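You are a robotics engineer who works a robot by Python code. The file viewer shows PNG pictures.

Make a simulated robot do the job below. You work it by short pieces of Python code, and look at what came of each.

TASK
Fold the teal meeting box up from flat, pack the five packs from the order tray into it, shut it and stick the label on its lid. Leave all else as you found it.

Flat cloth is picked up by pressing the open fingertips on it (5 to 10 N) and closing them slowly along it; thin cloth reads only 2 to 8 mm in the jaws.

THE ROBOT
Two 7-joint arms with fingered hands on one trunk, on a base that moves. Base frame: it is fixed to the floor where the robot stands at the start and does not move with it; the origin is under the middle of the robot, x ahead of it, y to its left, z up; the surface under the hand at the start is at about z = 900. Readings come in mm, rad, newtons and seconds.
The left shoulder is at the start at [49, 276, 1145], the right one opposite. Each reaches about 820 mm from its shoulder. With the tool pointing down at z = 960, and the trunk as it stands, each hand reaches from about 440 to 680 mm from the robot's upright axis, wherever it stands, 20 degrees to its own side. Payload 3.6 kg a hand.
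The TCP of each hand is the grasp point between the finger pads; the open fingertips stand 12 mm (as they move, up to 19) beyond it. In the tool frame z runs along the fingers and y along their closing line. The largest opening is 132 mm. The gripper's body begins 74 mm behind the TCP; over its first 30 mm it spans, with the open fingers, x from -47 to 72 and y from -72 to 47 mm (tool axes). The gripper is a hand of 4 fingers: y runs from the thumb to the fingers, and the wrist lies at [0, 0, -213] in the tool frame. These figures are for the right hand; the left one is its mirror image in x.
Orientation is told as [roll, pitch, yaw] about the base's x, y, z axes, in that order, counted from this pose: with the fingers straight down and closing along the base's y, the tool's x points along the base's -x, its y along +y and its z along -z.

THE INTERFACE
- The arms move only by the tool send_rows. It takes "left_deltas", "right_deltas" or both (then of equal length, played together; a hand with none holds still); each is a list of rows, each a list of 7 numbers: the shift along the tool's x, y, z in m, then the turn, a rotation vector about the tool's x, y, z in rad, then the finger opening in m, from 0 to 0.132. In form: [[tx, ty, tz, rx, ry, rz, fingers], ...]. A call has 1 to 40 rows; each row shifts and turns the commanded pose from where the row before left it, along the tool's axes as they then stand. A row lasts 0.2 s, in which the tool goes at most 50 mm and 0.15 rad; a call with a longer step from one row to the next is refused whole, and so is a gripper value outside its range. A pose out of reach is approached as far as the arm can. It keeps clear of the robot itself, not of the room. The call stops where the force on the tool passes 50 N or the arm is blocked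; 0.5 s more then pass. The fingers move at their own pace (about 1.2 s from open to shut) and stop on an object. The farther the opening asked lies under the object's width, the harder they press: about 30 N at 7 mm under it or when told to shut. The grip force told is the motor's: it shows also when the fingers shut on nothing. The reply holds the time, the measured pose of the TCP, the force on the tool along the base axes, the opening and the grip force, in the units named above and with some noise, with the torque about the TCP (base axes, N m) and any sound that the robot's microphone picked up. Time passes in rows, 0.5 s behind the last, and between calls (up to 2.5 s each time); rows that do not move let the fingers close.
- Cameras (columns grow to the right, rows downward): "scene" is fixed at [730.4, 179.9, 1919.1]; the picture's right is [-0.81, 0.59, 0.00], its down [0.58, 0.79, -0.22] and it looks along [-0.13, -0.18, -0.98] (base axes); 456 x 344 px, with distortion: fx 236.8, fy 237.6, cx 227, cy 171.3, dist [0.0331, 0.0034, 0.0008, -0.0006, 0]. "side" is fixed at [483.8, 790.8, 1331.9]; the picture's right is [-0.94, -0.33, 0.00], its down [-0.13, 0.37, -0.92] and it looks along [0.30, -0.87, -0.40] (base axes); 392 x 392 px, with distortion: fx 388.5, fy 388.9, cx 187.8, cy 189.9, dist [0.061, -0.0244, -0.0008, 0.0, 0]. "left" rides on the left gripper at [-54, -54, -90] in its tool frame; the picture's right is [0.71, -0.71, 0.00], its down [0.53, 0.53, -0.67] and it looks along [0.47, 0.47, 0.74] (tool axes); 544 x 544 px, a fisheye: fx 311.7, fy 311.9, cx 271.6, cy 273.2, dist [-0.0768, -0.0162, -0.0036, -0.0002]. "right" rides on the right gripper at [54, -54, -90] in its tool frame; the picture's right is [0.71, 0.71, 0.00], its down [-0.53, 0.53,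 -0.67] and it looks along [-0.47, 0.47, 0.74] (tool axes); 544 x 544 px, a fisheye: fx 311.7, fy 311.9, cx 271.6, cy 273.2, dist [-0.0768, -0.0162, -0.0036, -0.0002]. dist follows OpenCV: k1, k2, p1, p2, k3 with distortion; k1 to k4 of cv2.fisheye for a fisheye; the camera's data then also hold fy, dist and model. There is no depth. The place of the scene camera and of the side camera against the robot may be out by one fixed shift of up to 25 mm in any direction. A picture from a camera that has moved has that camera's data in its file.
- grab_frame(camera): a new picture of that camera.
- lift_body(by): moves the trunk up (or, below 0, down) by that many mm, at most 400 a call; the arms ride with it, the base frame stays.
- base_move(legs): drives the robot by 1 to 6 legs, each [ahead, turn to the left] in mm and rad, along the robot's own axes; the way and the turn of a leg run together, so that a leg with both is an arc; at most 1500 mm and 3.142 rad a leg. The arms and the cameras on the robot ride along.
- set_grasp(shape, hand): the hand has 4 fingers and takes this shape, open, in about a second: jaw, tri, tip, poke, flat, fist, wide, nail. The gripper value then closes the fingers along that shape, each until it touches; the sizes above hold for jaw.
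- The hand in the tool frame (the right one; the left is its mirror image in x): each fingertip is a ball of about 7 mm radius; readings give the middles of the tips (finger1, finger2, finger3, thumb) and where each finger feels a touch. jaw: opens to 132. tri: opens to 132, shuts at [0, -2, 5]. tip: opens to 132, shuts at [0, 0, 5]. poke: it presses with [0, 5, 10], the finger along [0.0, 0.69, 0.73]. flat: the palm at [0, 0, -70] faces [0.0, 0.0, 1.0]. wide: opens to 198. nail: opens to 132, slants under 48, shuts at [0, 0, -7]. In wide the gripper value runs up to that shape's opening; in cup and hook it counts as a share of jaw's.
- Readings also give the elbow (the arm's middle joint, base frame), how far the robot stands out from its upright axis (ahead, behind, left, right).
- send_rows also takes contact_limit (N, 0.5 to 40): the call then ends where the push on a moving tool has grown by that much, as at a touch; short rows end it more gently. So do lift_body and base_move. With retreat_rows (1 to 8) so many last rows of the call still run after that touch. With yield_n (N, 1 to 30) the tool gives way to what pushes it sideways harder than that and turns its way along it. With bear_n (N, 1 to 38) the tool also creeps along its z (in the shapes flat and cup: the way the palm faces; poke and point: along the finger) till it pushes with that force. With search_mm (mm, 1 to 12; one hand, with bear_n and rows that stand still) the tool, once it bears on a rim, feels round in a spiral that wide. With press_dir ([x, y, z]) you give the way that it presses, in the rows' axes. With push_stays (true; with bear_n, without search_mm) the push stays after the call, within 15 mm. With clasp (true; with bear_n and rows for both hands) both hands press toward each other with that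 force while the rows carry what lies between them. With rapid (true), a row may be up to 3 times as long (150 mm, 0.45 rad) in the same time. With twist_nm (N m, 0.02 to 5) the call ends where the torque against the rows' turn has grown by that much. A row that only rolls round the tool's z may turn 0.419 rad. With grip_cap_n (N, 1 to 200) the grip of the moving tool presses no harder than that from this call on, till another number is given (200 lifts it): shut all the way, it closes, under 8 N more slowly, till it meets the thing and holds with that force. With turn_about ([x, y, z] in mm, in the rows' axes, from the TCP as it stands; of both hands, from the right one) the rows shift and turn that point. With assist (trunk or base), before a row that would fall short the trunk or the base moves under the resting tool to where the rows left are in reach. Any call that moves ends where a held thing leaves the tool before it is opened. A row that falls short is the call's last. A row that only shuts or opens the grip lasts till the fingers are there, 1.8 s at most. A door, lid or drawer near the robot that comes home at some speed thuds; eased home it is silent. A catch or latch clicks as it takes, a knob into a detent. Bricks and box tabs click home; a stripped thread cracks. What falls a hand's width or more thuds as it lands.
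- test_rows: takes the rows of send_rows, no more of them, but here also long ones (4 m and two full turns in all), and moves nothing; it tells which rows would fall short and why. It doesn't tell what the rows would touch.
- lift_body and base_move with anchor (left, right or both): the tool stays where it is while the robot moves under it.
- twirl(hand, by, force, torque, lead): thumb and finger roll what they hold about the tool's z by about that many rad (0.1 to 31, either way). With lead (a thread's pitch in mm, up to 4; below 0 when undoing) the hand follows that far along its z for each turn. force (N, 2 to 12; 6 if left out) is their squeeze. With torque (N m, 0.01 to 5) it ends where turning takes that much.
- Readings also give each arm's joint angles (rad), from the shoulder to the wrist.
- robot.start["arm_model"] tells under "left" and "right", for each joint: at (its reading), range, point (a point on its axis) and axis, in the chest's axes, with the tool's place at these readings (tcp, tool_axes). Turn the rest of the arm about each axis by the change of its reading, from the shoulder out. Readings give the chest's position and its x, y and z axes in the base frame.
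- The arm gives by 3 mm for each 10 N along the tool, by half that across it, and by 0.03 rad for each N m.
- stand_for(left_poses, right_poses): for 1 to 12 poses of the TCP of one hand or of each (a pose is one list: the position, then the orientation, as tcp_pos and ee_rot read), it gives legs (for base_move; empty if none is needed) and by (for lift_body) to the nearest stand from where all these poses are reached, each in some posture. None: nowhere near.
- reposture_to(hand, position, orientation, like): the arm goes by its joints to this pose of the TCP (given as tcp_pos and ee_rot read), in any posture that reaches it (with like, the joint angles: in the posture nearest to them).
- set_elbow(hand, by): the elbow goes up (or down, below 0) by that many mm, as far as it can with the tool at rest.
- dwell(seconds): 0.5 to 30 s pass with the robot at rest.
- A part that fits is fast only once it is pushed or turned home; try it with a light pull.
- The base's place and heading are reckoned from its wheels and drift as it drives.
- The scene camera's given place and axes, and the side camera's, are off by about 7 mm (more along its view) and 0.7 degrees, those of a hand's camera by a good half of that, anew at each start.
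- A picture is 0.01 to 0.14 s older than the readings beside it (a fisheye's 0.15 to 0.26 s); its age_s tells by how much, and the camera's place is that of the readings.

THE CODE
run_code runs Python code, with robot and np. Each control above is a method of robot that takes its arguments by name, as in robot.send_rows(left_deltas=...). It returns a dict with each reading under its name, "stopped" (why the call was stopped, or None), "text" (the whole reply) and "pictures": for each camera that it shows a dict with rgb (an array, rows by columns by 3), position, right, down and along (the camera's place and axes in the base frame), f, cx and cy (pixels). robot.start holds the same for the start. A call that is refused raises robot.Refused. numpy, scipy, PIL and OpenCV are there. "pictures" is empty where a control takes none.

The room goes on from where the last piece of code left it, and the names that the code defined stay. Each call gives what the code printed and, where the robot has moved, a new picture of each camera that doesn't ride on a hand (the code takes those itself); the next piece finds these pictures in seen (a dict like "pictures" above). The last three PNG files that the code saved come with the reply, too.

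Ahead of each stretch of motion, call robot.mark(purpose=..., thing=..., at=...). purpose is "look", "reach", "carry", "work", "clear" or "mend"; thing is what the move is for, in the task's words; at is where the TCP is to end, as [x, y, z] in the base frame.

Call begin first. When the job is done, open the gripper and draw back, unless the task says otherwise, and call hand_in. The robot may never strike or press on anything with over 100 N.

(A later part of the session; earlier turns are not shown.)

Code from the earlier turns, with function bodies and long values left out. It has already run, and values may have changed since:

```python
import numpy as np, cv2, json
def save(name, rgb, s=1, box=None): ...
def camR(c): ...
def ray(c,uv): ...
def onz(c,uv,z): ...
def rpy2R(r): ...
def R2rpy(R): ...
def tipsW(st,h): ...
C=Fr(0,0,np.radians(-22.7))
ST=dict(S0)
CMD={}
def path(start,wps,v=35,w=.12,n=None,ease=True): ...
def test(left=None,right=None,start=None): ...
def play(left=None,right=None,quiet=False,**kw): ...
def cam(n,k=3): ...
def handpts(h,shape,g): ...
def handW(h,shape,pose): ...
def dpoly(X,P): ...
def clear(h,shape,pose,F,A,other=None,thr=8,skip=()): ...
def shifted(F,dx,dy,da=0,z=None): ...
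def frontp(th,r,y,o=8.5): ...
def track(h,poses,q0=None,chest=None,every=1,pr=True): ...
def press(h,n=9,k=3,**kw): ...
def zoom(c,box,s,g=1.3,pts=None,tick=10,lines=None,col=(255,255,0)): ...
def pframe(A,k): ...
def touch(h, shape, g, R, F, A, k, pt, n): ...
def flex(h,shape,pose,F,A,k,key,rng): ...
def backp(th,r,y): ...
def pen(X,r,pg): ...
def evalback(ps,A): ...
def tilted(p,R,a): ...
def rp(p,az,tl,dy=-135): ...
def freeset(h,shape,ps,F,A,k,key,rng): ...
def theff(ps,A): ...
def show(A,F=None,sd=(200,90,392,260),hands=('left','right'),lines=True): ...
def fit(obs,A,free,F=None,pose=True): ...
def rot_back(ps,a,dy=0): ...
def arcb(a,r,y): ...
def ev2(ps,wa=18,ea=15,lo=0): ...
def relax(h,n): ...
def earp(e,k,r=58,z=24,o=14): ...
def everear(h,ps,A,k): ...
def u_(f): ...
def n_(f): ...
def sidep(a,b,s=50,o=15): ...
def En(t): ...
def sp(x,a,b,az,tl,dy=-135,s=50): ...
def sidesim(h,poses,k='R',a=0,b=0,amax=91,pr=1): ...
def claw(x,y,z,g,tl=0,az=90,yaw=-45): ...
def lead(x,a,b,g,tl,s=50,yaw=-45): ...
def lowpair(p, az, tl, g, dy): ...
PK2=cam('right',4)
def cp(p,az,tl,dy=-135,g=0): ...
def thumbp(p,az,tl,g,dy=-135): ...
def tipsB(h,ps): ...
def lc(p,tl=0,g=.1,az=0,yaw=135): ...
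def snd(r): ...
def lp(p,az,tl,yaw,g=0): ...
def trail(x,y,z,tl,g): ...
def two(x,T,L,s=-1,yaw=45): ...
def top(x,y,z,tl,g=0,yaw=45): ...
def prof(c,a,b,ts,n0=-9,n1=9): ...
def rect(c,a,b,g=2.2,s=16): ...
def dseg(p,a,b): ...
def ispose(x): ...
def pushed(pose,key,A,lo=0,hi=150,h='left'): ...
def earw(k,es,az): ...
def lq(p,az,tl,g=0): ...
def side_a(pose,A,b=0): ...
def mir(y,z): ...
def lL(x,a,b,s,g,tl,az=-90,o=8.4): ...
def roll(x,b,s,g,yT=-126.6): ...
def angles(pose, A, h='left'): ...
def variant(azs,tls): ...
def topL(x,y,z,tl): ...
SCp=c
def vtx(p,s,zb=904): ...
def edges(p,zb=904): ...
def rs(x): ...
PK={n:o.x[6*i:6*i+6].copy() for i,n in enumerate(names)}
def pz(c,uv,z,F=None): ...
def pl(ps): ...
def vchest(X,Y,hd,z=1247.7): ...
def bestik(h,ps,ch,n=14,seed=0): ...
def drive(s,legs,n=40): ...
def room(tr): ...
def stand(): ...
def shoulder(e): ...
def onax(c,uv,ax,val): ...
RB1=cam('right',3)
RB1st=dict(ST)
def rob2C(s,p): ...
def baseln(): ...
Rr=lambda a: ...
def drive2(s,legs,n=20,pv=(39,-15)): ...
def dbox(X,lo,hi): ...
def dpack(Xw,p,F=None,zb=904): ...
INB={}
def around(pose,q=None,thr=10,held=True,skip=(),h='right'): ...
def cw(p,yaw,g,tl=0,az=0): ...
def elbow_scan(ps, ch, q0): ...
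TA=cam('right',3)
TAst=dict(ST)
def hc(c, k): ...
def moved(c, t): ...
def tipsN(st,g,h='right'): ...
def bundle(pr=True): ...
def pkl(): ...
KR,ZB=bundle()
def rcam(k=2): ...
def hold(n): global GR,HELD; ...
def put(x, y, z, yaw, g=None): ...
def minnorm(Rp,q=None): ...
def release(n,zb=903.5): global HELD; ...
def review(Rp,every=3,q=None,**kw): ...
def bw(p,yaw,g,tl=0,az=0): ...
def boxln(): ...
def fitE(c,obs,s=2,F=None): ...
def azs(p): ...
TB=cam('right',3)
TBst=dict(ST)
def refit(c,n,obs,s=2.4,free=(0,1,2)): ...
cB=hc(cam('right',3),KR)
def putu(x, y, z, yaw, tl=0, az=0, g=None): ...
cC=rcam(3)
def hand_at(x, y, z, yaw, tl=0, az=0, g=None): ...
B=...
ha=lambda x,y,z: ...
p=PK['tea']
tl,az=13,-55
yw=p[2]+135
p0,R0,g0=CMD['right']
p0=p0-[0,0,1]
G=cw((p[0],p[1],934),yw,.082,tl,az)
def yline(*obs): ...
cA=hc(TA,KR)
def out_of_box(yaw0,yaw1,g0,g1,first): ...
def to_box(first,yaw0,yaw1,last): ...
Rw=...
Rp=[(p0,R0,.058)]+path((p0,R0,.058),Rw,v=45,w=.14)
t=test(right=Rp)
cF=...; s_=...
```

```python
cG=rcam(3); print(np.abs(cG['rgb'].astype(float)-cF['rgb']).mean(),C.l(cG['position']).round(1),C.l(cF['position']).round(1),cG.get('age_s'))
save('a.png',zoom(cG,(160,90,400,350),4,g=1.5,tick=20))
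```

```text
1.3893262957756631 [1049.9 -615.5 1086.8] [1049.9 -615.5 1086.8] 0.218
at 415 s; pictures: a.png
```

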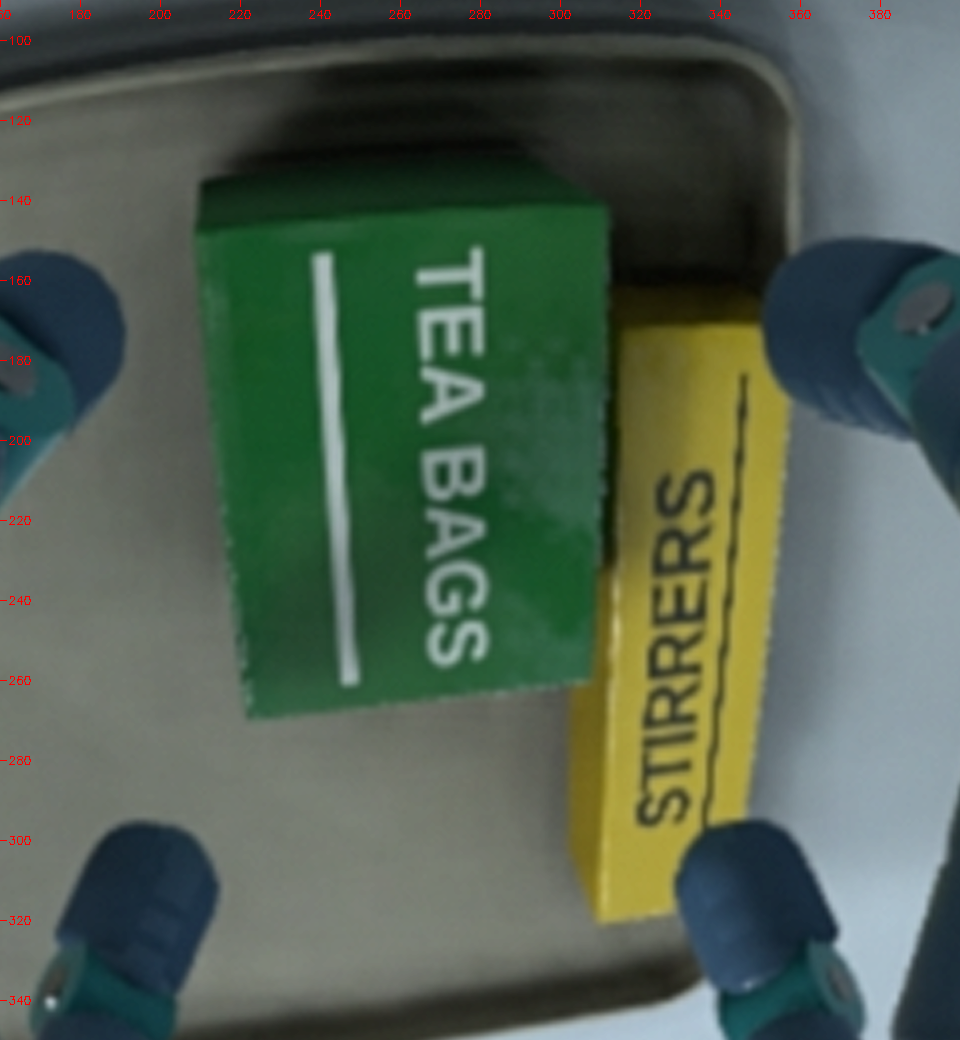

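```python
def tied(c,h='right',k=None):
    c=dict(c); P_,R_=np.array(ST[h+'_tcp_pos']),rpy2R(ST[h+'_ee_rot']); s=1 if h=='right' else -1
    al=np.array([-.4723*s,.4723,.7443]); al/=np.linalg.norm(al); rt=np.array([1,s,0])/2**.5; dn=np.cross(al,rt)
    c['position']=P_+R_@[54*s,-54,-90]; c['right'],c['down'],c['along']=R_@rt,R_@dn,R_@al
    return c
raw=cam('right',3); P_,R_=np.array(ST['right_tcp_pos']),rpy2R(ST['right_ee_rot'])
print(R_.T@(raw['position']-P_),(camR(raw)@R_).round(4))
for c_,st in((TA,TAst),(TB,TBst),(RB1,RB1st)):
    R_=rpy2R(st['right_ee_rot']); print((R_.T@(c_['position']-st['right_tcp_pos'])).round(1),(camR(c_)@R_).round(3).tolist())
```

```text
[ 55.047 -53.847 -91.19 ] [[ 0.708  0.707  0.001]
 [-0.526  0.527 -0.668]
 [-0.472  0.472  0.744]]
[ 52.3 -55.2 -89.8] [[0.707, 0.708, 0.002], [-0.525, 0.527, -0.668], [-0.474, 0.471, 0.744]]
[ 54.4 -55.3 -91.4] [[0.708, 0.706, -0.002], [-0.526, 0.526, -0.668], [-0.471, 0.474, 0.744]]
[ 54.1 -54.8 -90.7] [[0.705, 0.709, -0.003], [-0.528, 0.523, -0.669], [-0.473, 0.474, 0.743]]
at 415 s; pictures: none, as the robot has not moved
```

```python
KR=np.array([.6,3.4,.3,7.9,-5.7,-.5])
def rcam(k=2): return hc(tied(cam('right',k)),KR)
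cG=rcam(3); z4=lambda u,v:((u/4+160)*2.4,(v/4+90)*2.4)
refit(cG,'tea',[(1,1,1,*z4(195,232)),(1,-1,1,*z4(609,204)),(-1,-1,1,*z4(590,682)),(-1,1,1,*z4(247,719)),(1,1,0,*z4(201,184))],free=(0,1,2,3,4))
refit(cG,'yellow',[(1,1,1,*z4(620,325)),(-1,1,1,*z4(600,923)),(-1,1,0,*z4(568,850))],free=(0,1,2))
save('a.png',zoom(cG,(130,80,420,360),3.6,g=1.5,lines=pkl(),pts=tipsN(ST,85.3),tick=20))
print('rim right',C.l(onz(cG,np.array([z4(797,130),z4(796,220)])/2.4,914)).round(1))
p=PK['tea']; err=np.array(ST['right_tcp_pos'])-CMD['right'][0]; print(C.R.T@err)
G=cw((p[0],p[1],931.5),p[2]+135,.08,tl,az); print(around(G,thr=12)); print(C.l(tipsN({'right_tcp_pos':G[0],'right_ee_rot':R2rpy(G[1])},80)).round(1))
```

```text
tea [-1.8 -4.   0.1 -0.6  0.9] [ 991.4 -633.2   -1.1   66.2   47.7   39.8] [ 0.5 -0.5 -0.4  0.4  0.4 -0.3 -0.3  0.4 -0.3  0.1]
yellow [ 0.7 -2.6 -0.2] [ 948.8 -678.4    0.1  113.9   26.2   21.6] [-0.  -4.  -0.1  1.7  0.4  1.6]
rim right [[1031.  -697.8  914. ]
 [1016.2 -698.   914. ]]
[-1.773 -3.222 -2.872]
{'wall': (4, 'cam'), 'top': (11, 'tip2'), 'yellow': (0, 'tip1'), 'tea': (1, 'f1')}
[[1023.3 -666.2  941.9]
 [ 957.4 -665.7  933.1]
 [ 959.5 -600.3  921.1]
 [1025.4 -600.8  929.9]]
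at 415 s; pictures: a.png
```

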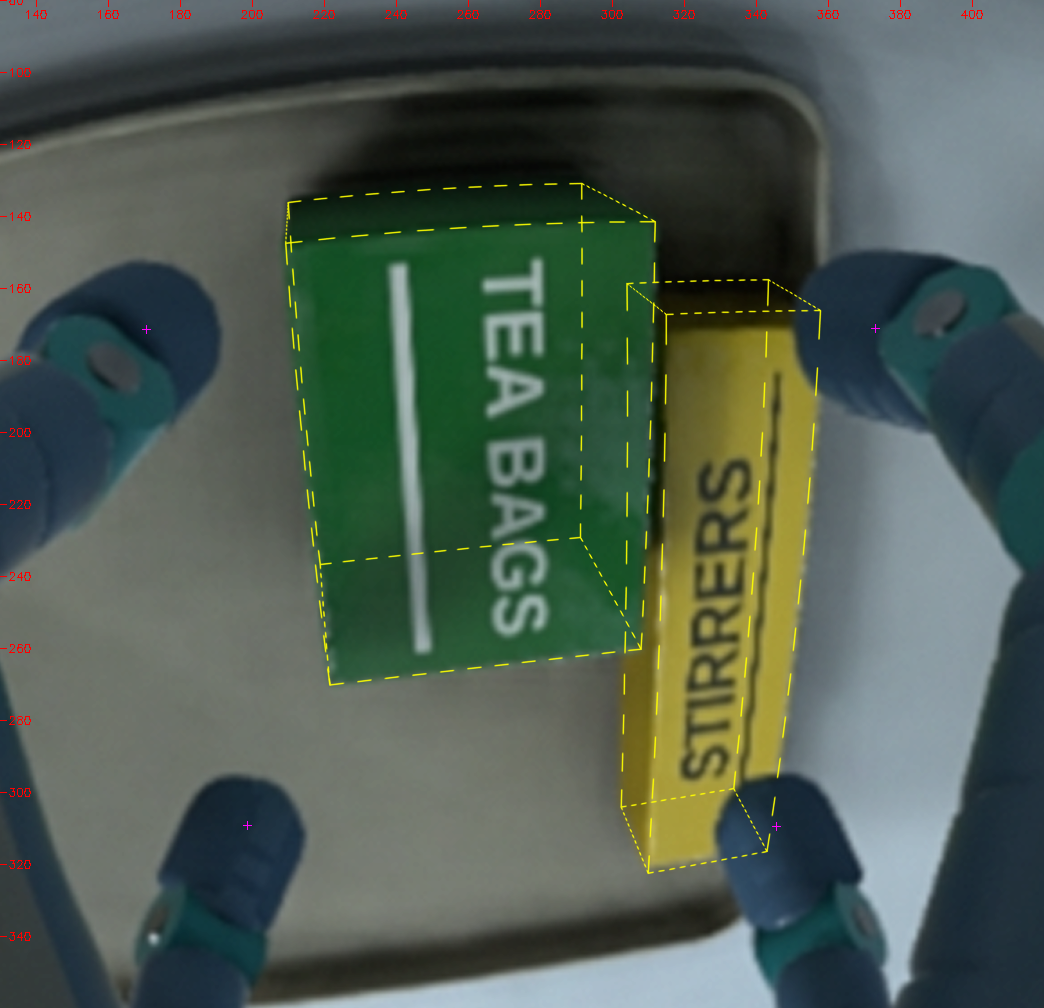

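```python
PK['yellow'][[0,3]]=[948,110]
G=cw((p[0],p[1]+.5,932),p[2]+135,.081,tl,az); Gm=cw((p[0],p[1]+.5,952),p[2]+135,.082,tl,az)
G=(G[0]-err,G[1],G[2]); Gm=(Gm[0]-err,Gm[1],Gm[2])
Rp=path(CMD['right'],[Gm,G],v=18); t=test(right=Rp)
if 'every row' in t['text']:
    robot.mark(purpose='reach',thing='tea bags pack',at=[float(x) for x in G[0]])
    r=play(right=Rp+[(G[0],G[1],.058)]*2); snd(r); print(ST['right_fingertips']); print(C.l(tipsW(ST,'right')).round(1))
    save('a.png',zoom(rcam(),(60,40,480,400),2.5,g=1.6,lines=pkl(),pts=tipsW(ST,'right'),tick=20))
```

```text
TEST 4 every row is in reach
right fingertips at the last pose, as now bent (base frame): [[688.0, -1011.0, 945.0], [624.0, -983.0, 935.0], [652.0, -920.0, 922.0], [716.0, -948.0, 932.0]]
t 417.2 stopped: None
left pos [  70.   138.2 1067.2] err [-0.  -0.2 -0.6] rerr [0. 0. 0.] F [0.  0.2 0.3] w 0.0 29.2 q [ 1.29  1.06 -0.96  2.06 -1.46  1.76  2.33] elb [-212.  124. 1232.]
right pos [ 988.9 -632.   938.4] err [-3.6 -3.4 -1.3] rerr [-0.005  0.005 -0.005] F [-1.   0.4  0.6] w 68.9 12.5 q [ 2.82  2.4  -2.57  0.25 -2.02  1.27 -0.99] elb [ 696. -496. 1196.]
  > left_mean force: [0.44, -0.01, 0.14]
  > right_mean force: [0.4, 0.2, 0.37]
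  > right_touch: [[38.1, -3.6, 4.4], [-2.6, 37.7, 4.2], [-37.8, 1.8, 6.2], [2.9, -38.8, 5.9]]
  > right joints allow a turn about the tool's z of: [4.014, -1.92]
[[40.5, -0.4, 5.2], [-0.4, 40.7, 5.2], [-41.0, 0.1, 5.0], [-0.3, -40.9, 5.0]]
[[1017.2 -661.2  942.3]
 [ 959.7 -660.7  935. ]
 [ 961.7 -604.3  924.4]
 [1019.  -604.7  931.7]]
at 417 s; pictures: scene, side, a.png
```

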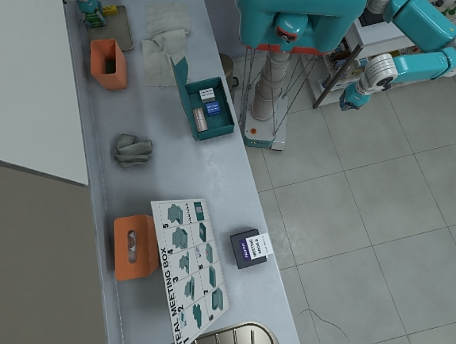

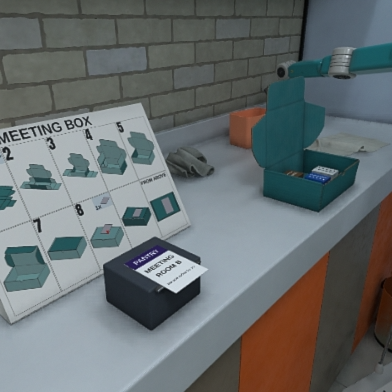

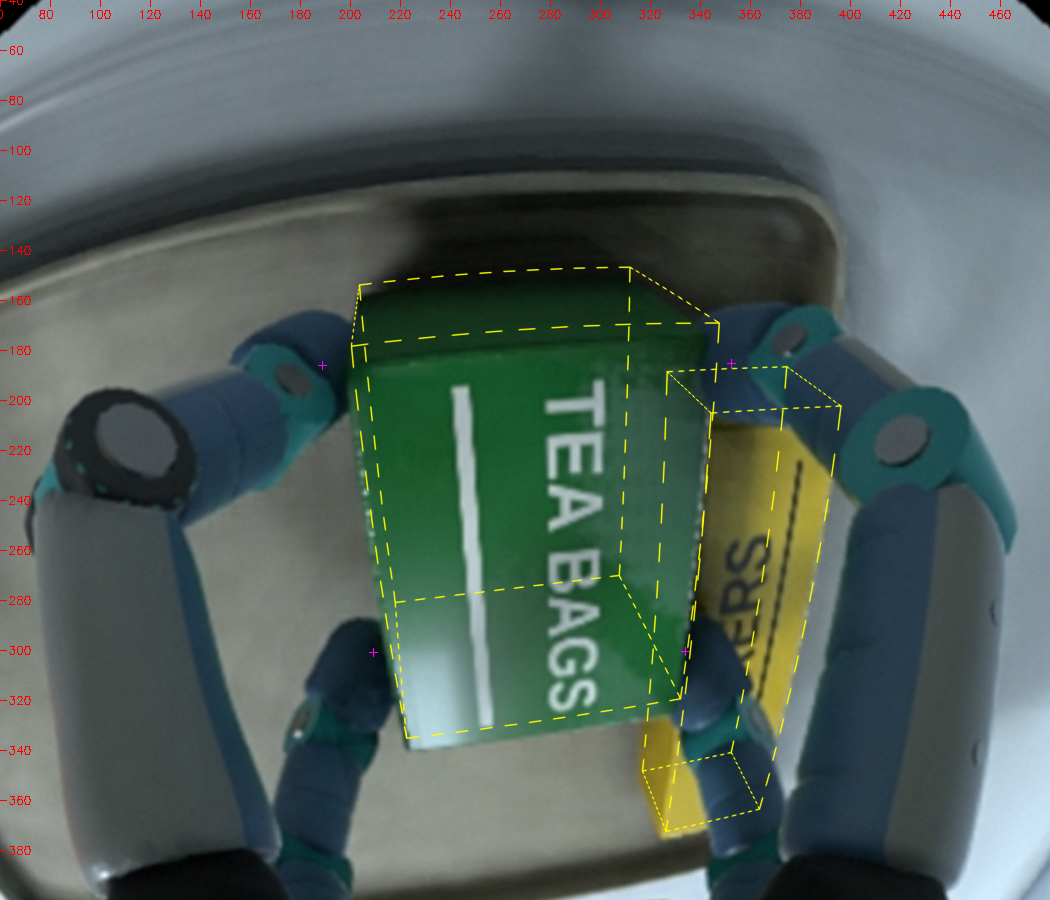

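```python
PK['tea'][0]-=2.7
hold('tea'); g=CMD['right'][2]; print(C.l(CMD['right'][0]))
Rw=to_box([cw((988,-628,985),134,g,tl,az),cw((925,-515,1072),143,g,9,az)],134,226,[put(-14,45,150,90)])
Rp=path(CMD['right'],Rw,v=45,w=.14); review(Rp,5); t=test(right=Rp)
print(around(put(-13,58,2,90,.078),thr=12))
if 'every row' in t['text']:
    robot.mark(purpose='carry',thing='tea bags pack',at=[float(x) for x in put(-13,58,2,90)[0]])
    r=play(right=Rp); snd(r); print(ST['chest position'])
    cH=rcam(2); save('a.png',zoom(cH,(0,0,544,480),2,g=1.5,lines=boxln(),tick=20))
    Rp=path(CMD['right'],[put(-13,58,70,90),put(-13,58,2.5,90)],v=28)
    for i,(q,e,pts) in enumerate(minnorm(Rp)): print(i,q.round(1),C.l(pts[3]).round(),around(Rp[i],q,thr=12))
```

```text
[ 992.525 -628.605  939.744]
0 [ 991. -629.  962.] [ 2.6  2.4 -2.5  0.5 -2.   1.3 -0.9] m 0.11 j3 e0 sw 597 elb [ 684. -518. 1198.] {'wall': (4, 'cam')}
5 [ 910. -485. 1088.] [ 1.6  2.4 -1.8  1.5 -1.5  1.5 -0.5] m 0.13 j2 e0 sw 488 elb [ 630. -581. 1299.] 
10 [ 802. -298. 1138.] [ 1.4  2.3 -1.4  1.9 -1.2  1.6 -0.3] m 0.26 j2 e0 sw 402 elb [ 650. -544. 1338.] 
15 [ 611. -199. 1170.] [ 1.4  2.  -0.9  2.3 -1.   1.7 -0. ] m 0.18 j4 e0 sw 291 elb [ 693. -473. 1338.] 
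20 [ 548.  -14. 1095.] [ 1.5  1.3 -1.1  2.1 -1.5  1.6  0. ] m 0.36 j6 e0 sw 340 elb [ 712. -249. 1288.] 
21 [ 551.   -2. 1085.] [ 1.5  1.3 -1.2  2.1 -1.6  1.6  0. ] m 0.39 j4 e0 sw 344 elb [ 710. -242. 1288.] 
TEST 22 every row is in reach
right fingertips at the last pose, as now bent (base frame): [[545.0, -199.0, 1088.0], [524.0, -253.0, 1081.0], [472.0, -231.0, 1070.0], [492.0, -178.0, 1078.0]]
{'floor': (1, 'pack'), 'front': (8, 'f3'), 'inL': (6, 'f3'), 'top': (1, 'pack'), 'in_coffee': (6, 'tip1'), 'in_creamer': (-2, 'f1')}
t 422.1 stopped: None
left pos [  70.   138.5 1067.3] err [-0.   0.1 -0.5] rerr [0. 0. 0.] F [-0.4  0.6  0.2] w 0.0 30.4 q [ 1.29  1.06 -0.96  2.06 -1.46  1.76  2.33] elb [-212.  124. 1232.]
right pos [ 550.    -4.2 1084.9] err [-0.7 -1.8 -0.4] rerr [-0.004  0.007 -0.005] F [-0.1 -0.1  0.2] w 68.4 13.0 q [ 1.83  1.29 -1.63  2.13 -1.48  1.39  0.03] elb [ 691. -248. 1349.]
  > right_touch: [[38.1, -3.4, 4.2], [-2.8, 38.0, 4.6], [-38.6, 3.5, 5.5], [2.9, -38.5, 5.2]]
  > right joints allow a turn about the tool's z of: [2.967, -2.967]
[21.4, -333.6, 1207.9]
0 [ 1.8  1.3 -1.6  2.1 -1.5  1.4  0. ] [ 692. -245. 1343.] {}
1 [ 1.8  1.2 -1.7  2.1 -1.6  1.3  0.1] [ 692. -235. 1332.] {}
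2 [ 1.7  1.2 -1.7  2.1 -1.6  1.3  0.1] [ 692. -226. 1321.] {}
3 [ 1.7  1.2 -1.7  2.1 -1.7  1.2  0.1] [ 692. -219. 1309.] {}
4 [ 1.6  1.2 -1.7  2.1 -1.8  1.2  0.1] [ 692. -212. 1296.] {'in_creamer': (4, 'pack')}
5 [ 1.6  1.1 -1.8  2.1 -1.8  1.2  0.2] [ 692. -205. 1282.] {'floor': (10, 'pack'), 'inL': (10, 'f3'), 'top': (10, 'pack'), 'in_creamer': (4, 'pack')}
6 [ 1.6  1.1 -1.8  2.1 -1.8  1.2  0.2] [ 691. -203. 1277.] {'floor': (1, 'pack'), 'inL': (10, 'f3'), 'top': (2, 'pack'), 'in_creamer': (3, 'f2')}
at 422 s; pictures: scene, side, a.png
```

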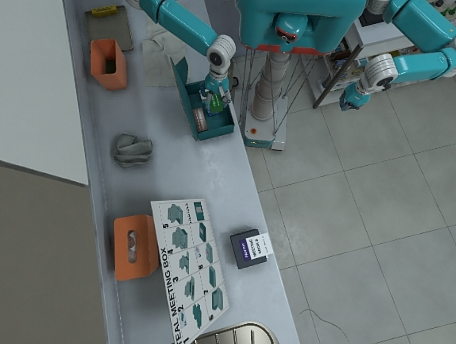

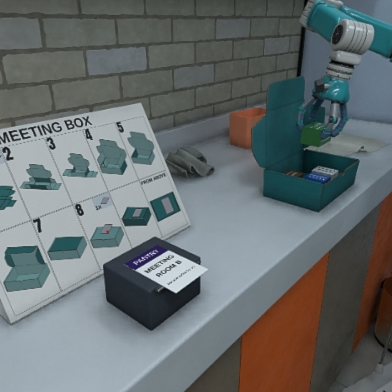

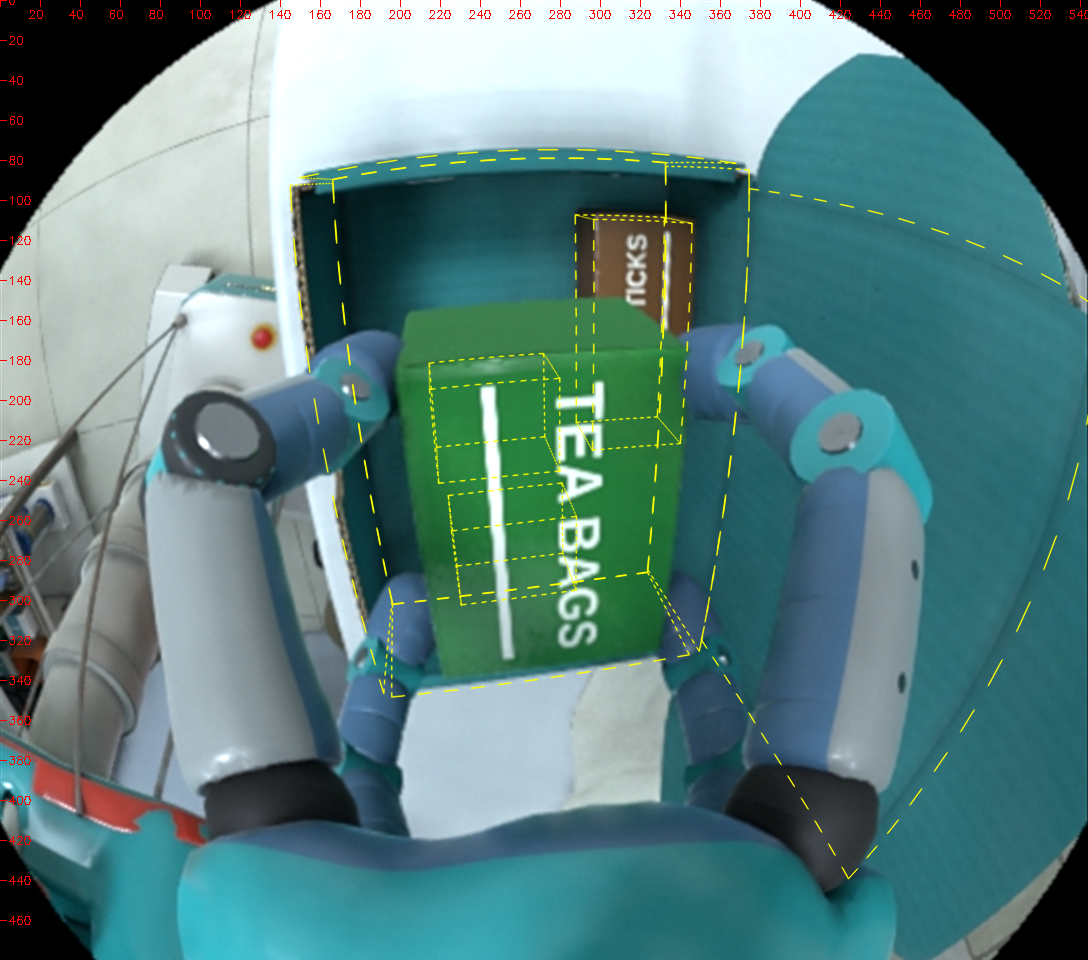

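```python
z8=lambda u,v:(170+u/8,50+v/8)
wl=onz(s_,[z8(512,598),z8(400,212),z8(122,287),z8(222,660)],976); print('wall corners',B.l(wl).round(1))
print('creamer top',B.l(onz(s_,[z8(280,418),z8(378,406),z8(395,480),z8(300,497)],941.7)).round(1))
print('sugar top',B.l(onz(s_,[z8(229,316),z8(337,298),z8(355,370),z8(248,390)],937.6)).round(1))
print('coffee top',B.l(onz(s_,[z8(177,466),z8(252,452),z8(292,635),z8(222,650)],936.6)).round(1))
```

```text
wall corners [[ -78.9  119.4   74. ]
 [ -80.6 -112.9   74. ]
 [  76.4 -108.8   74. ]
 [  75.7  112.6   74. ]]
creamer top [[ 11.4 -30.8  39.7]
 [-42.8 -23.5  39.7]
 [-40.5  21.7  39.7]
 [ 12.4  17.7  39.7]]
sugar top [[  23.4 -100.9   35.6]
 [ -38.   -95.7   35.6]
 [ -36.5  -50.3   35.6]
 [  24.2  -54.2   35.6]]
coffee top [[ 73.2 -20.6  34.6]
 [ 31.2 -17.9  34.6]
 [ 36.5  92.2  34.6]
 [ 75.2  90.5  34.6]]
at 422 s; pictures: none, as the robot has not moved
```

```python
INB['creamer'][:2]=[-14,-2]; INB['sugar'][1]=-74
err=np.array(ST['right_tcp_pos'])-CMD['right'][0]
fx=lambda ps,e:(ps[0]-e,ps[1],ps[2])
Rp=path(CMD['right'],[fx(put(-14,59,70,90),err*.7),fx(put(-14,59.5,2.5,90),err*.7)],v=26)
r=play(right=Rp); snd(r); print(around(CMD['right'],np.array(ST['right_joint angles']),thr=12))
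release('tea')
save('a.png',zoom(rcam(2),(0,0,544,480),2,g=1.7,lines=boxln(),tick=20))
p=PK['yellow']; tl,az=8,-50; yw=135
p0,R0,g0=CMD['right']
Rw=out_of_box(226,yw,.077,.062,[(p0+[0,0,45],R0,.077),bw((-18,35,135),222,.075,9,36)])+[cw((905,-540,1045),yw+4,.062,6,az),cw((p[0]-2,p[1]+4,968),yw,.062,tl,az)]
Rp=[(p0,R0,.077)]+path((p0,R0,.077),Rw,v=45,w=.14); review(Rp,5); t=test(right=Rp)
t=test(right=Rp+path(Rp[-1],[cw((p[0],p[1]+4,922),yw,.062,tl,az)],v=20))
```

```text
t 424.0 stopped: None
left pos [  70.   138.5 1067.2] err [-0.   0.1 -0.6] rerr [0. 0. 0.] F [ 0.5 -0.2 -0.3] w 0.0 30.4 q [ 1.29  1.06 -0.96  2.06 -1.46  1.76  2.33] elb [-210.  123. 1234.]
right pos [550.6  13.1 936.5] err [-0.2 -0.2 -1.6] rerr [-0.002  0.007 -0.007] F [-0.2  0.3  1.4] w 67.8 11.8 q [ 1.54  1.11 -1.76  2.05 -1.83  1.17  0.18] elb [ 693. -203. 1278.]
  > right_touch: [[38.7, -2.8, 3.5], [-3.0, 38.7, 4.4], [-37.7, 2.7, 4.7], [2.9, -37.3, 6.3]]
  > right joints allow a turn about the tool's z of: [2.967, -3.142]
{'floor': (1, 'pack'), 'inL': (7, 'f3'), 'top': (2, 'pack'), 'in_creamer': (5, 'f2')}
tea [-13.9  60.4  89.6  66.2  47.7  39.8   1.5] bottom 1.2
0 [551.  13. 938.] [ 1.5  1.1 -1.7  2.  -1.8  1.2  0.2] m 0.46 j4 e0 sw 362 elb [ 692. -201. 1274.] {'front': (8, 'f3'), 'inL': (4, 'f3'), 'in_coffee': (6, 'tip1'), 'in_creamer': (2, 'f1'), 'in_tea': (0, 'f1')}
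1 [551.  13. 960.] [ 1.6  1.1 -1.7  2.1 -1.8  1.2  0.1] m 0.45 j4 e0 sw 358 elb [ 694. -207. 1284.] {'inL': (8, 'f3'), 'in_creamer': (4, 'tip2'), 'in_tea': (0, 'tip2')}
5 [ 547.  -64. 1117.] [ 1.8  1.5 -1.5  2.2 -1.2  1.5  0.1] m 0.31 j4 e0 sw 325 elb [ 709. -303. 1348.] 
10 [ 665. -232. 1153.] [ 1.7  2.2 -1.4  2.3 -1.1  1.7  0. ] m 0.23 j4 e0 sw 303 elb [ 674. -519. 1323.] 
15 [ 843. -344. 1103.] [ 1.3  2.3 -1.5  1.8 -1.2  1.4 -0.3] m 0.23 j2 e0 sw 428 elb [ 641. -550. 1345.] 
20 [ 908. -549. 1046.] [ 1.1  2.4 -1.9  1.4 -1.   1.1 -0.6] m 0.16 j2 e0 sw 500 elb [ 623. -558. 1360.] 
23 [ 942. -662.  982.] [ 1.7  2.3 -2.5  0.8 -0.8  1.1 -1. ] m 0.02 j3 e54 sw 575 elb [ 662. -549. 1290.] 
24 [ 946. -674.  973.] [ 2.1  2.4 -2.5  0.6 -1.3  1.2 -1. ] m 0.02 j3 e1 sw 589 elb [ 655. -563. 1236.] 
TEST 25 every row is in reach
right fingertips at the last pose, as now bent (base frame): [[624.0, -1026.0, 973.0], [571.0, -1004.0, 968.0], [594.0, -951.0, 961.0], [647.0, -973.0, 966.0]]
TEST 29 every row is in reach
right fingertips at the last pose, as now bent (base frame): [[626.0, -1027.0, 927.0], [573.0, -1005.0, 922.0], [595.0, -952.0, 915.0], [649.0, -974.0, 920.0]]
at 424 s; pictures: scene, side, a.png
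```

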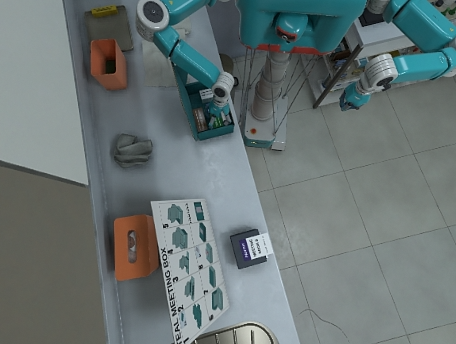

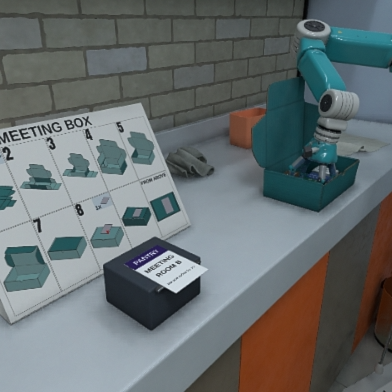

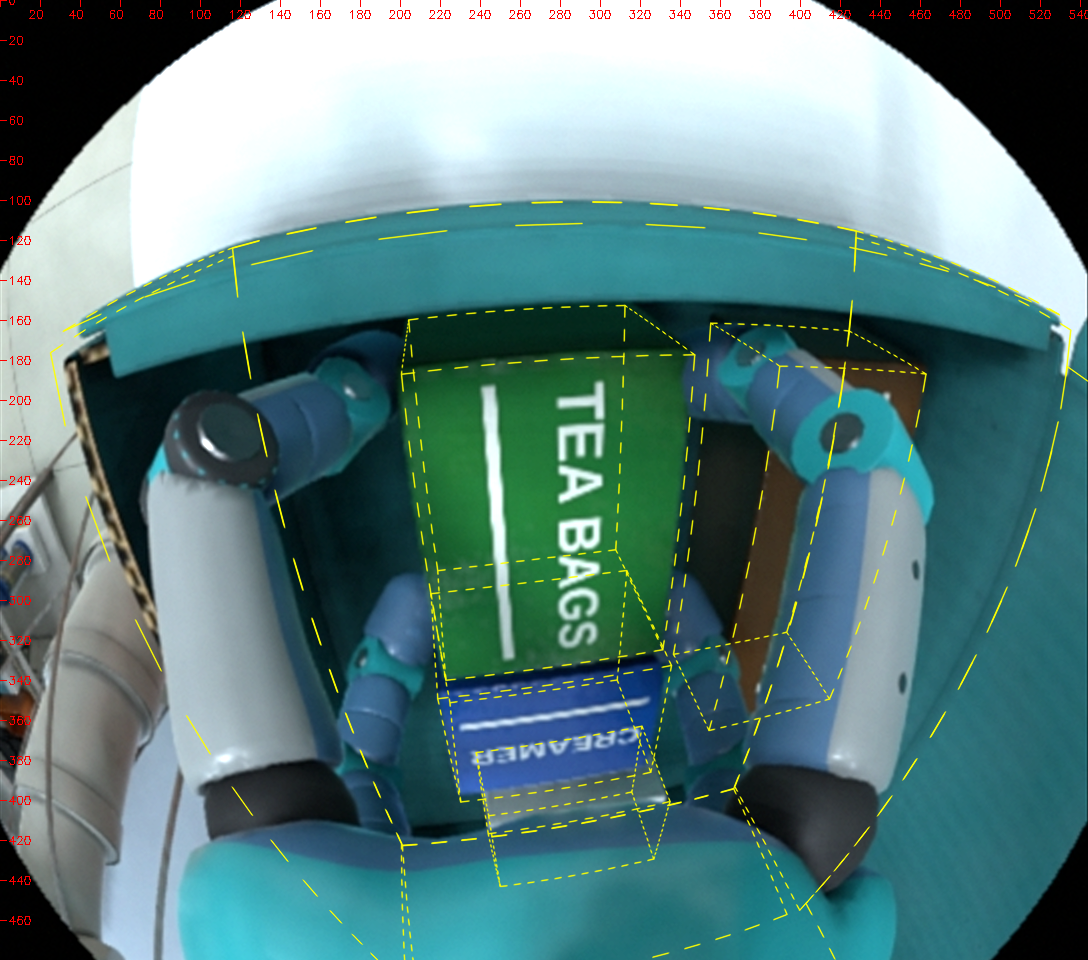

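```python
Rw[0]=(p0-45*R0[:,2]+B.R@[3,2,0],R0,.077)
Rp=[(p0,R0,.077)]+path((p0,R0,.077),Rw,v=45,w=.14)
robot.mark(purpose='clear',thing='tea bags pack',at=[float(x) for x in Rw[0][0]])
r=play(right=Rp[:1],quiet=True); print(r['stopped'],ST['right_grip_width'],ST['right_contact_force'])
robot.mark(purpose='reach',thing='stirrers pack',at=[float(x) for x in Rw[-1][0]])
r=play(right=Rp[1:]); snd(r); print(ST['chest position'])
cI=rcam(3)
save('a.png',zoom(cI,(100,40,440,400),3,g=1.5,lines=pkl(),pts=tipsN(ST,61.5),tick=20))
s_=cam('scene',4); save('b.png',zoom(s_,(170,50,250,150),8,g=1.3))
```

```text
None 76.3 [0.8, 0.1, -0.1]
t 430.3 stopped: None
left pos [  69.4  137.6 1067.3] err [-0.6 -0.8 -0.5] rerr [0. 0. 0.] F [-0.7  0.3  0.8] w 0.0 30.2 q [ 1.29  1.06 -0.96  2.06 -1.46  1.76  2.33] elb [-210.  123. 1234.]
right pos [ 942.5 -678.   972.2] err [-3.  -4.1 -0.8] rerr [-0.003  0.008 -0.003] F [ 0.1 -0.1  0.5] w 62.1 0.1 q [ 2.12  2.43 -2.47  0.62 -1.42  1.29 -0.98] elb [ 654. -565. 1228.]
  > right joints allow a turn about the tool's z of: [4.014, -1.92]
[22.1, -334.4, 1210.3]
at 430 s; pictures: scene, side, a.png, b.png
```

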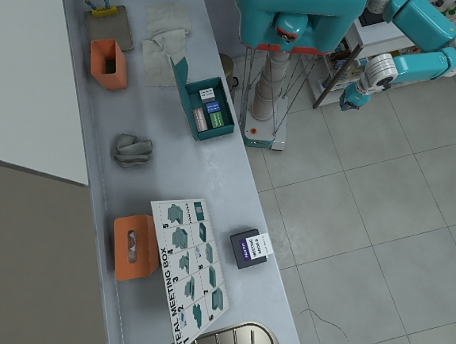

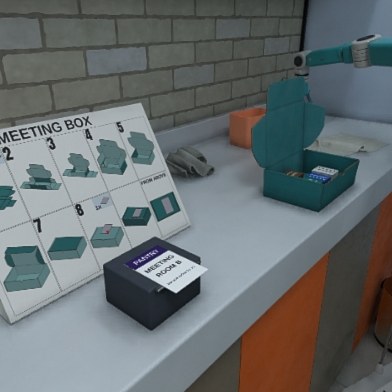

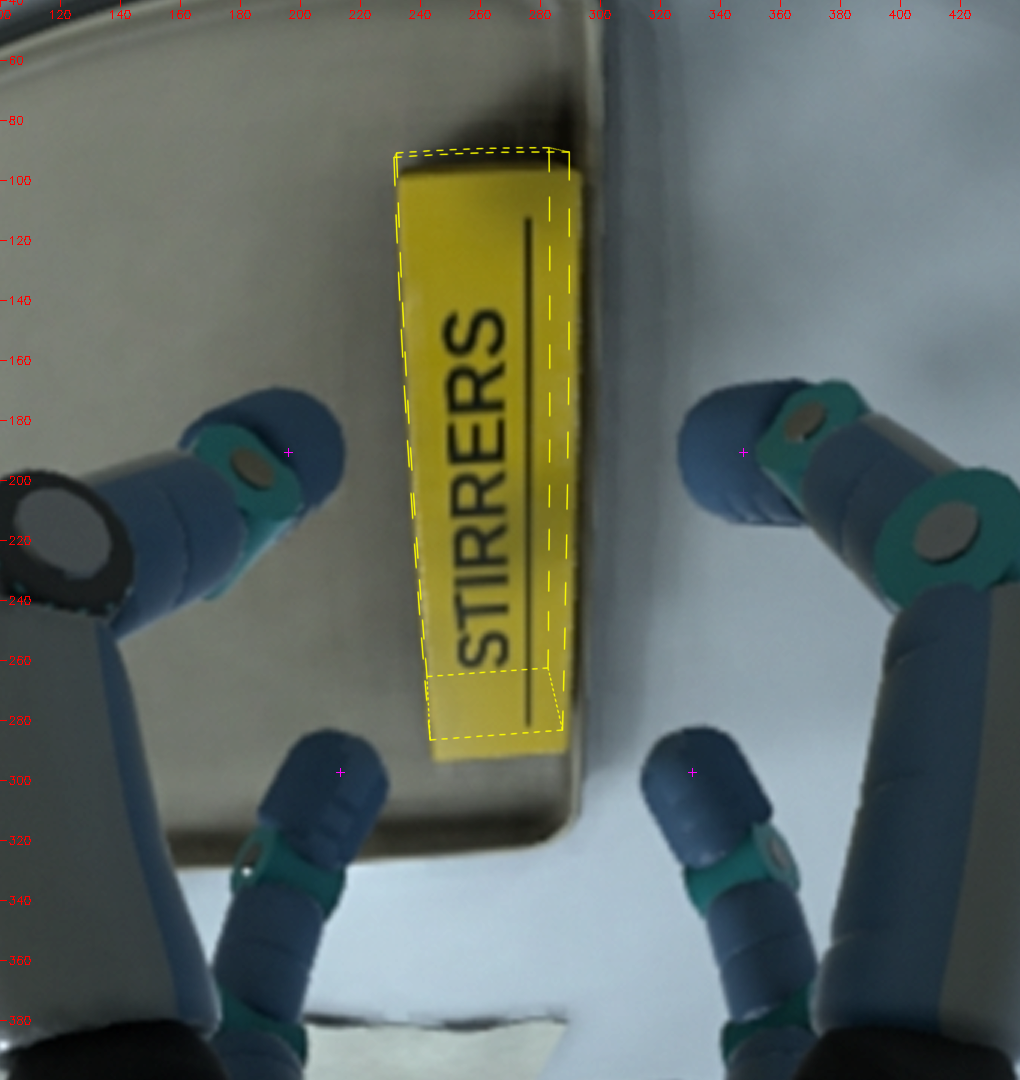

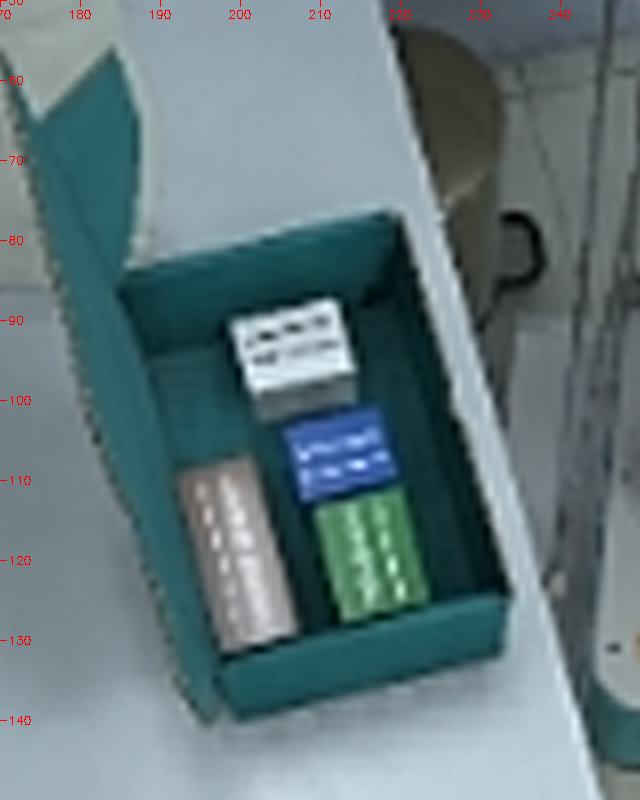

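```python
z3=lambda u,v:((u/3+100)*2.4,(v/3+40)*2.4)
refit(cI,'yellow',[(1,1,1,*z3(399,171)),(1,-1,1,*z3(582,169)),(-1,-1,1,*z3(567,750)),(-1,1,1,*z3(434,761))],free=(0,1,2,3,4))
print('rim',C.l(onz(cI,np.array([z3(597,100),z3(592,400),z3(578,780)])/2.4,914)).round(1))
p=PK['yellow']; err=np.array(ST['right_tcp_pos'])-CMD['right'][0]
for z,dy,g in((922,2,.056),(920,7,.05)):
    G=cw((p[0],p[1]+dy,z),p[2]+135,g,tl,az); print(C.l(tipsN({'right_tcp_pos':G[0],'right_ee_rot':R2rpy(G[1])},g*1000)).round(1))
```

```text
yellow [-4.1 -1.1 -0.3  2.8  1.1] [ 943.9 -679.5   -0.2  112.8   27.2   21.6] [ 0.3  0.3 -0.2 -0.4  0.3  0.2 -0.4 -0.2]
rim [[1012.4 -698.2  914. ]
 [ 956.4 -697.9  914. ]
 [ 867.8 -697.7  914. ]]
[[ 968.3 -702.1  926.9]
 [ 919.  -702.2  922.4]
 [ 919.5 -653.   917.1]
 [ 968.8 -652.9  921.6]]
[[ 966.2 -695.   924.4]
 [ 921.2 -695.1  920.4]
 [ 921.6 -650.1  915.6]
 [ 966.6 -650.   919.6]]
at 430 s; pictures: none, as the robot has not moved
```

```python
sp=lambda dy,z,g:fx(cw((p[0],p[1]+dy,z),p[2]+135,g,tl,az),err)
Rp=path(CMD['right'],[sp(0,938,.058),sp(0,922.5,.057)],v=14)+[sp(3,922,.057),sp(9,921.5,.057),sp(14,920.5,.056),sp(15,919,.056)]
t=test(right=Rp)
if 'every row' in t['text']:
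    robot.mark(purpose='reach',thing='stirrers pack',at=[float(x) for x in Rp[-1][0]])
    r=play(right=Rp+[sp(15,919,.028)]*2); snd(r); print(ST['right_fingertips']); print(C.l(tipsW(ST,'right')).round(1))
    PK['yellow'][1]+=15
    cJ=rcam(); save('a.png',zoom(cJ,(100,40,440,400),3,g=1.5,lines=pkl(),pts=tipsW(ST,'right'),tick=20))
```

```text
TEST 9 every row is in reach
right fingertips at the last pose, as now bent (base frame): [[629.0, -1011.0, 923.0], [580.0, -990.0, 919.0], [601.0, -941.0, 913.0], [650.0, -962.0, 918.0]]
t 433.7 stopped: None
left pos [  68.3  138.1 1067.7] err [-1.7 -0.3 -0.1] rerr [0. 0. 0.] F [-1.1 -0.   0.8] w 0.0 29.7 q [ 1.28  1.06 -0.96  2.07 -1.47  1.76  2.33] elb [-210.  122. 1235.]
right pos [ 943.2 -665.5  924.1] err [-3.3 -5.5 -0.6] rerr [-0.011  0.011 -0.008] F [-1.6 -3.1  3. ] w 45.3 11.8 q [ 2.37  2.52 -2.46  0.59 -1.71  1.29 -0.94] elb [ 653. -559. 1191.]
  > left_mean force: [0.15, 0.0, -0.4]
  > right_mean force: [-2.12, -2.72, 3.67]
  > right_touch: [[23.3, -3.7, 3.8], [-2.9, 31.6, 11.4], [-21.2, 3.3, 6.7], [3.4, -22.2, 3.9]]
  > right joints allow a turn about the tool's z of: [3.84, -1.92]
[[26.0, 0.1, 3.9], [-0.1, 32.1, 3.8], [-22.4, 0.0, 3.2], [0.0, -25.5, 2.2]]
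[[ 961.4 -684.4  923.8]
 [ 920.4 -688.2  921.2]
 [ 927.9 -650.   917.8]
 [ 961.6 -647.9  921.2]]
at 434 s; pictures: scene, side, a.png
```

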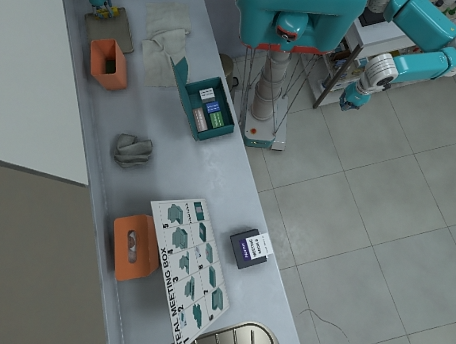

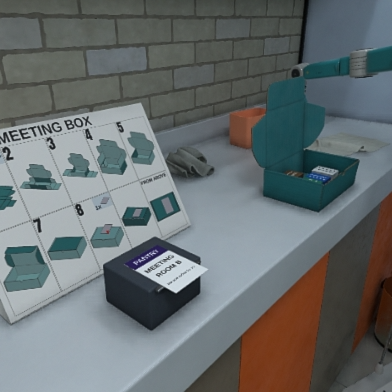

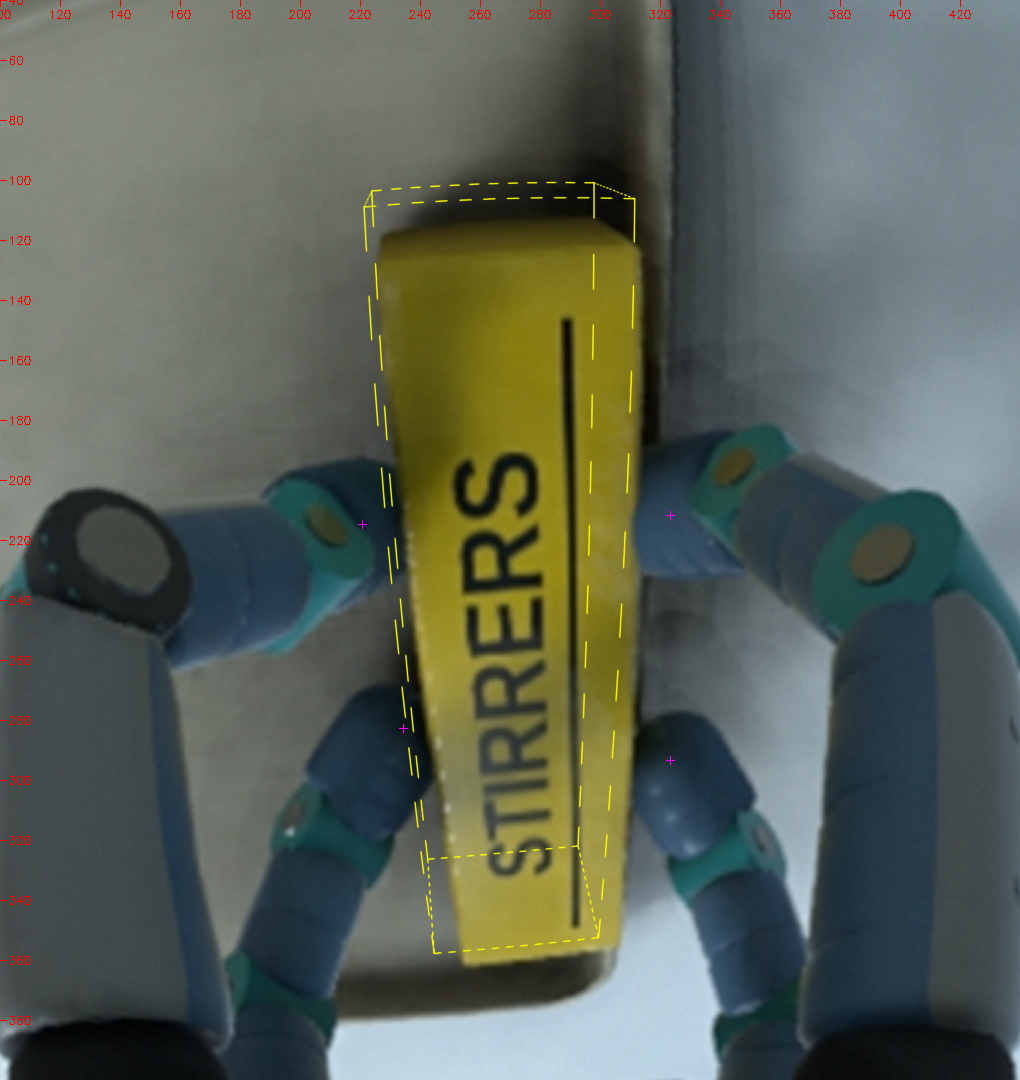

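```python
print('rim',C.l(onz(cJ,np.array([z3(668,100),z3(660,400),z3(612,950)])/2.4,915)).round(1))
refit(cJ,'yellow',[(1,1,1,*z3(380,262)),(1,-1,1,*z3(640,247)),(-1,-1,1,*z3(618,948)),(-1,1,1,*z3(462,966))],free=(0,1,2))
hold('yellow')
robot.mark(purpose='carry',thing='stirrers pack',at=[float(x) for x in B.w([-14,30,62])])
r=play(right=[sp(14,923.5,.028),sp(14,924,.024),sp(14,924,.024)]); snd(r); print(ST['right_fingertips'])
cK=rcam(); save('a.png',zoom(cK,(100,40,440,400),3,g=1.5,pts=tipsW(ST,'right'),tick=20))
save('b.png',np.hstack([zoom(SCp,(70,0,150,64),8),zoom(cam('scene',4),(70,0,150,64),8)]))
```

```text
rim [[1012.2 -685.2  915. ]
 [ 973.1 -684.9  915. ]
 [ 867.7 -683.6  915. ]]
yellow [-5.7 -2.5  1.6] [ 938.2 -667.1    1.4  112.8   27.2   21.6] [-1.1 -0.3  1.1 -0.3  0.7  1.8 -0.4  2.1]
t 435.2 stopped: None
left pos [  69.6  136.6 1067.7] err [-0.4 -1.8 -0.1] rerr [0. 0. 0.] F [0.4 0.6 0.1] w 0.0 30.1 q [ 1.28  1.06 -0.96  2.06 -1.46  1.76  2.33] elb [-210.  122. 1229.]
right pos [ 943.8 -649.3  927.7] err [-2.7 -3.4 -2. ] rerr [-0.001  0.005 -0.005] F [-0.5 -1.2 -2. ] w 44.4 12.0 q [ 2.31  2.55 -2.39  0.72 -1.74  1.31 -0.86] elb [ 644. -570. 1188.]
  > right_touch: [[22.8, -3.0, 4.3], [-3.7, 28.5, 10.6], [-22.1, 2.6, 5.9], [3.0, -22.0, 4.3]]
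  > right joints allow a turn about the tool's z of: [3.84, -2.094]
[[26.0, 0.1, 3.9], [0.6, 29.5, 4.6], [-24.3, -0.2, 3.1], [0.0, -25.5, 2.2]]
at 435 s; pictures: scene, side, a.png, b.png
```

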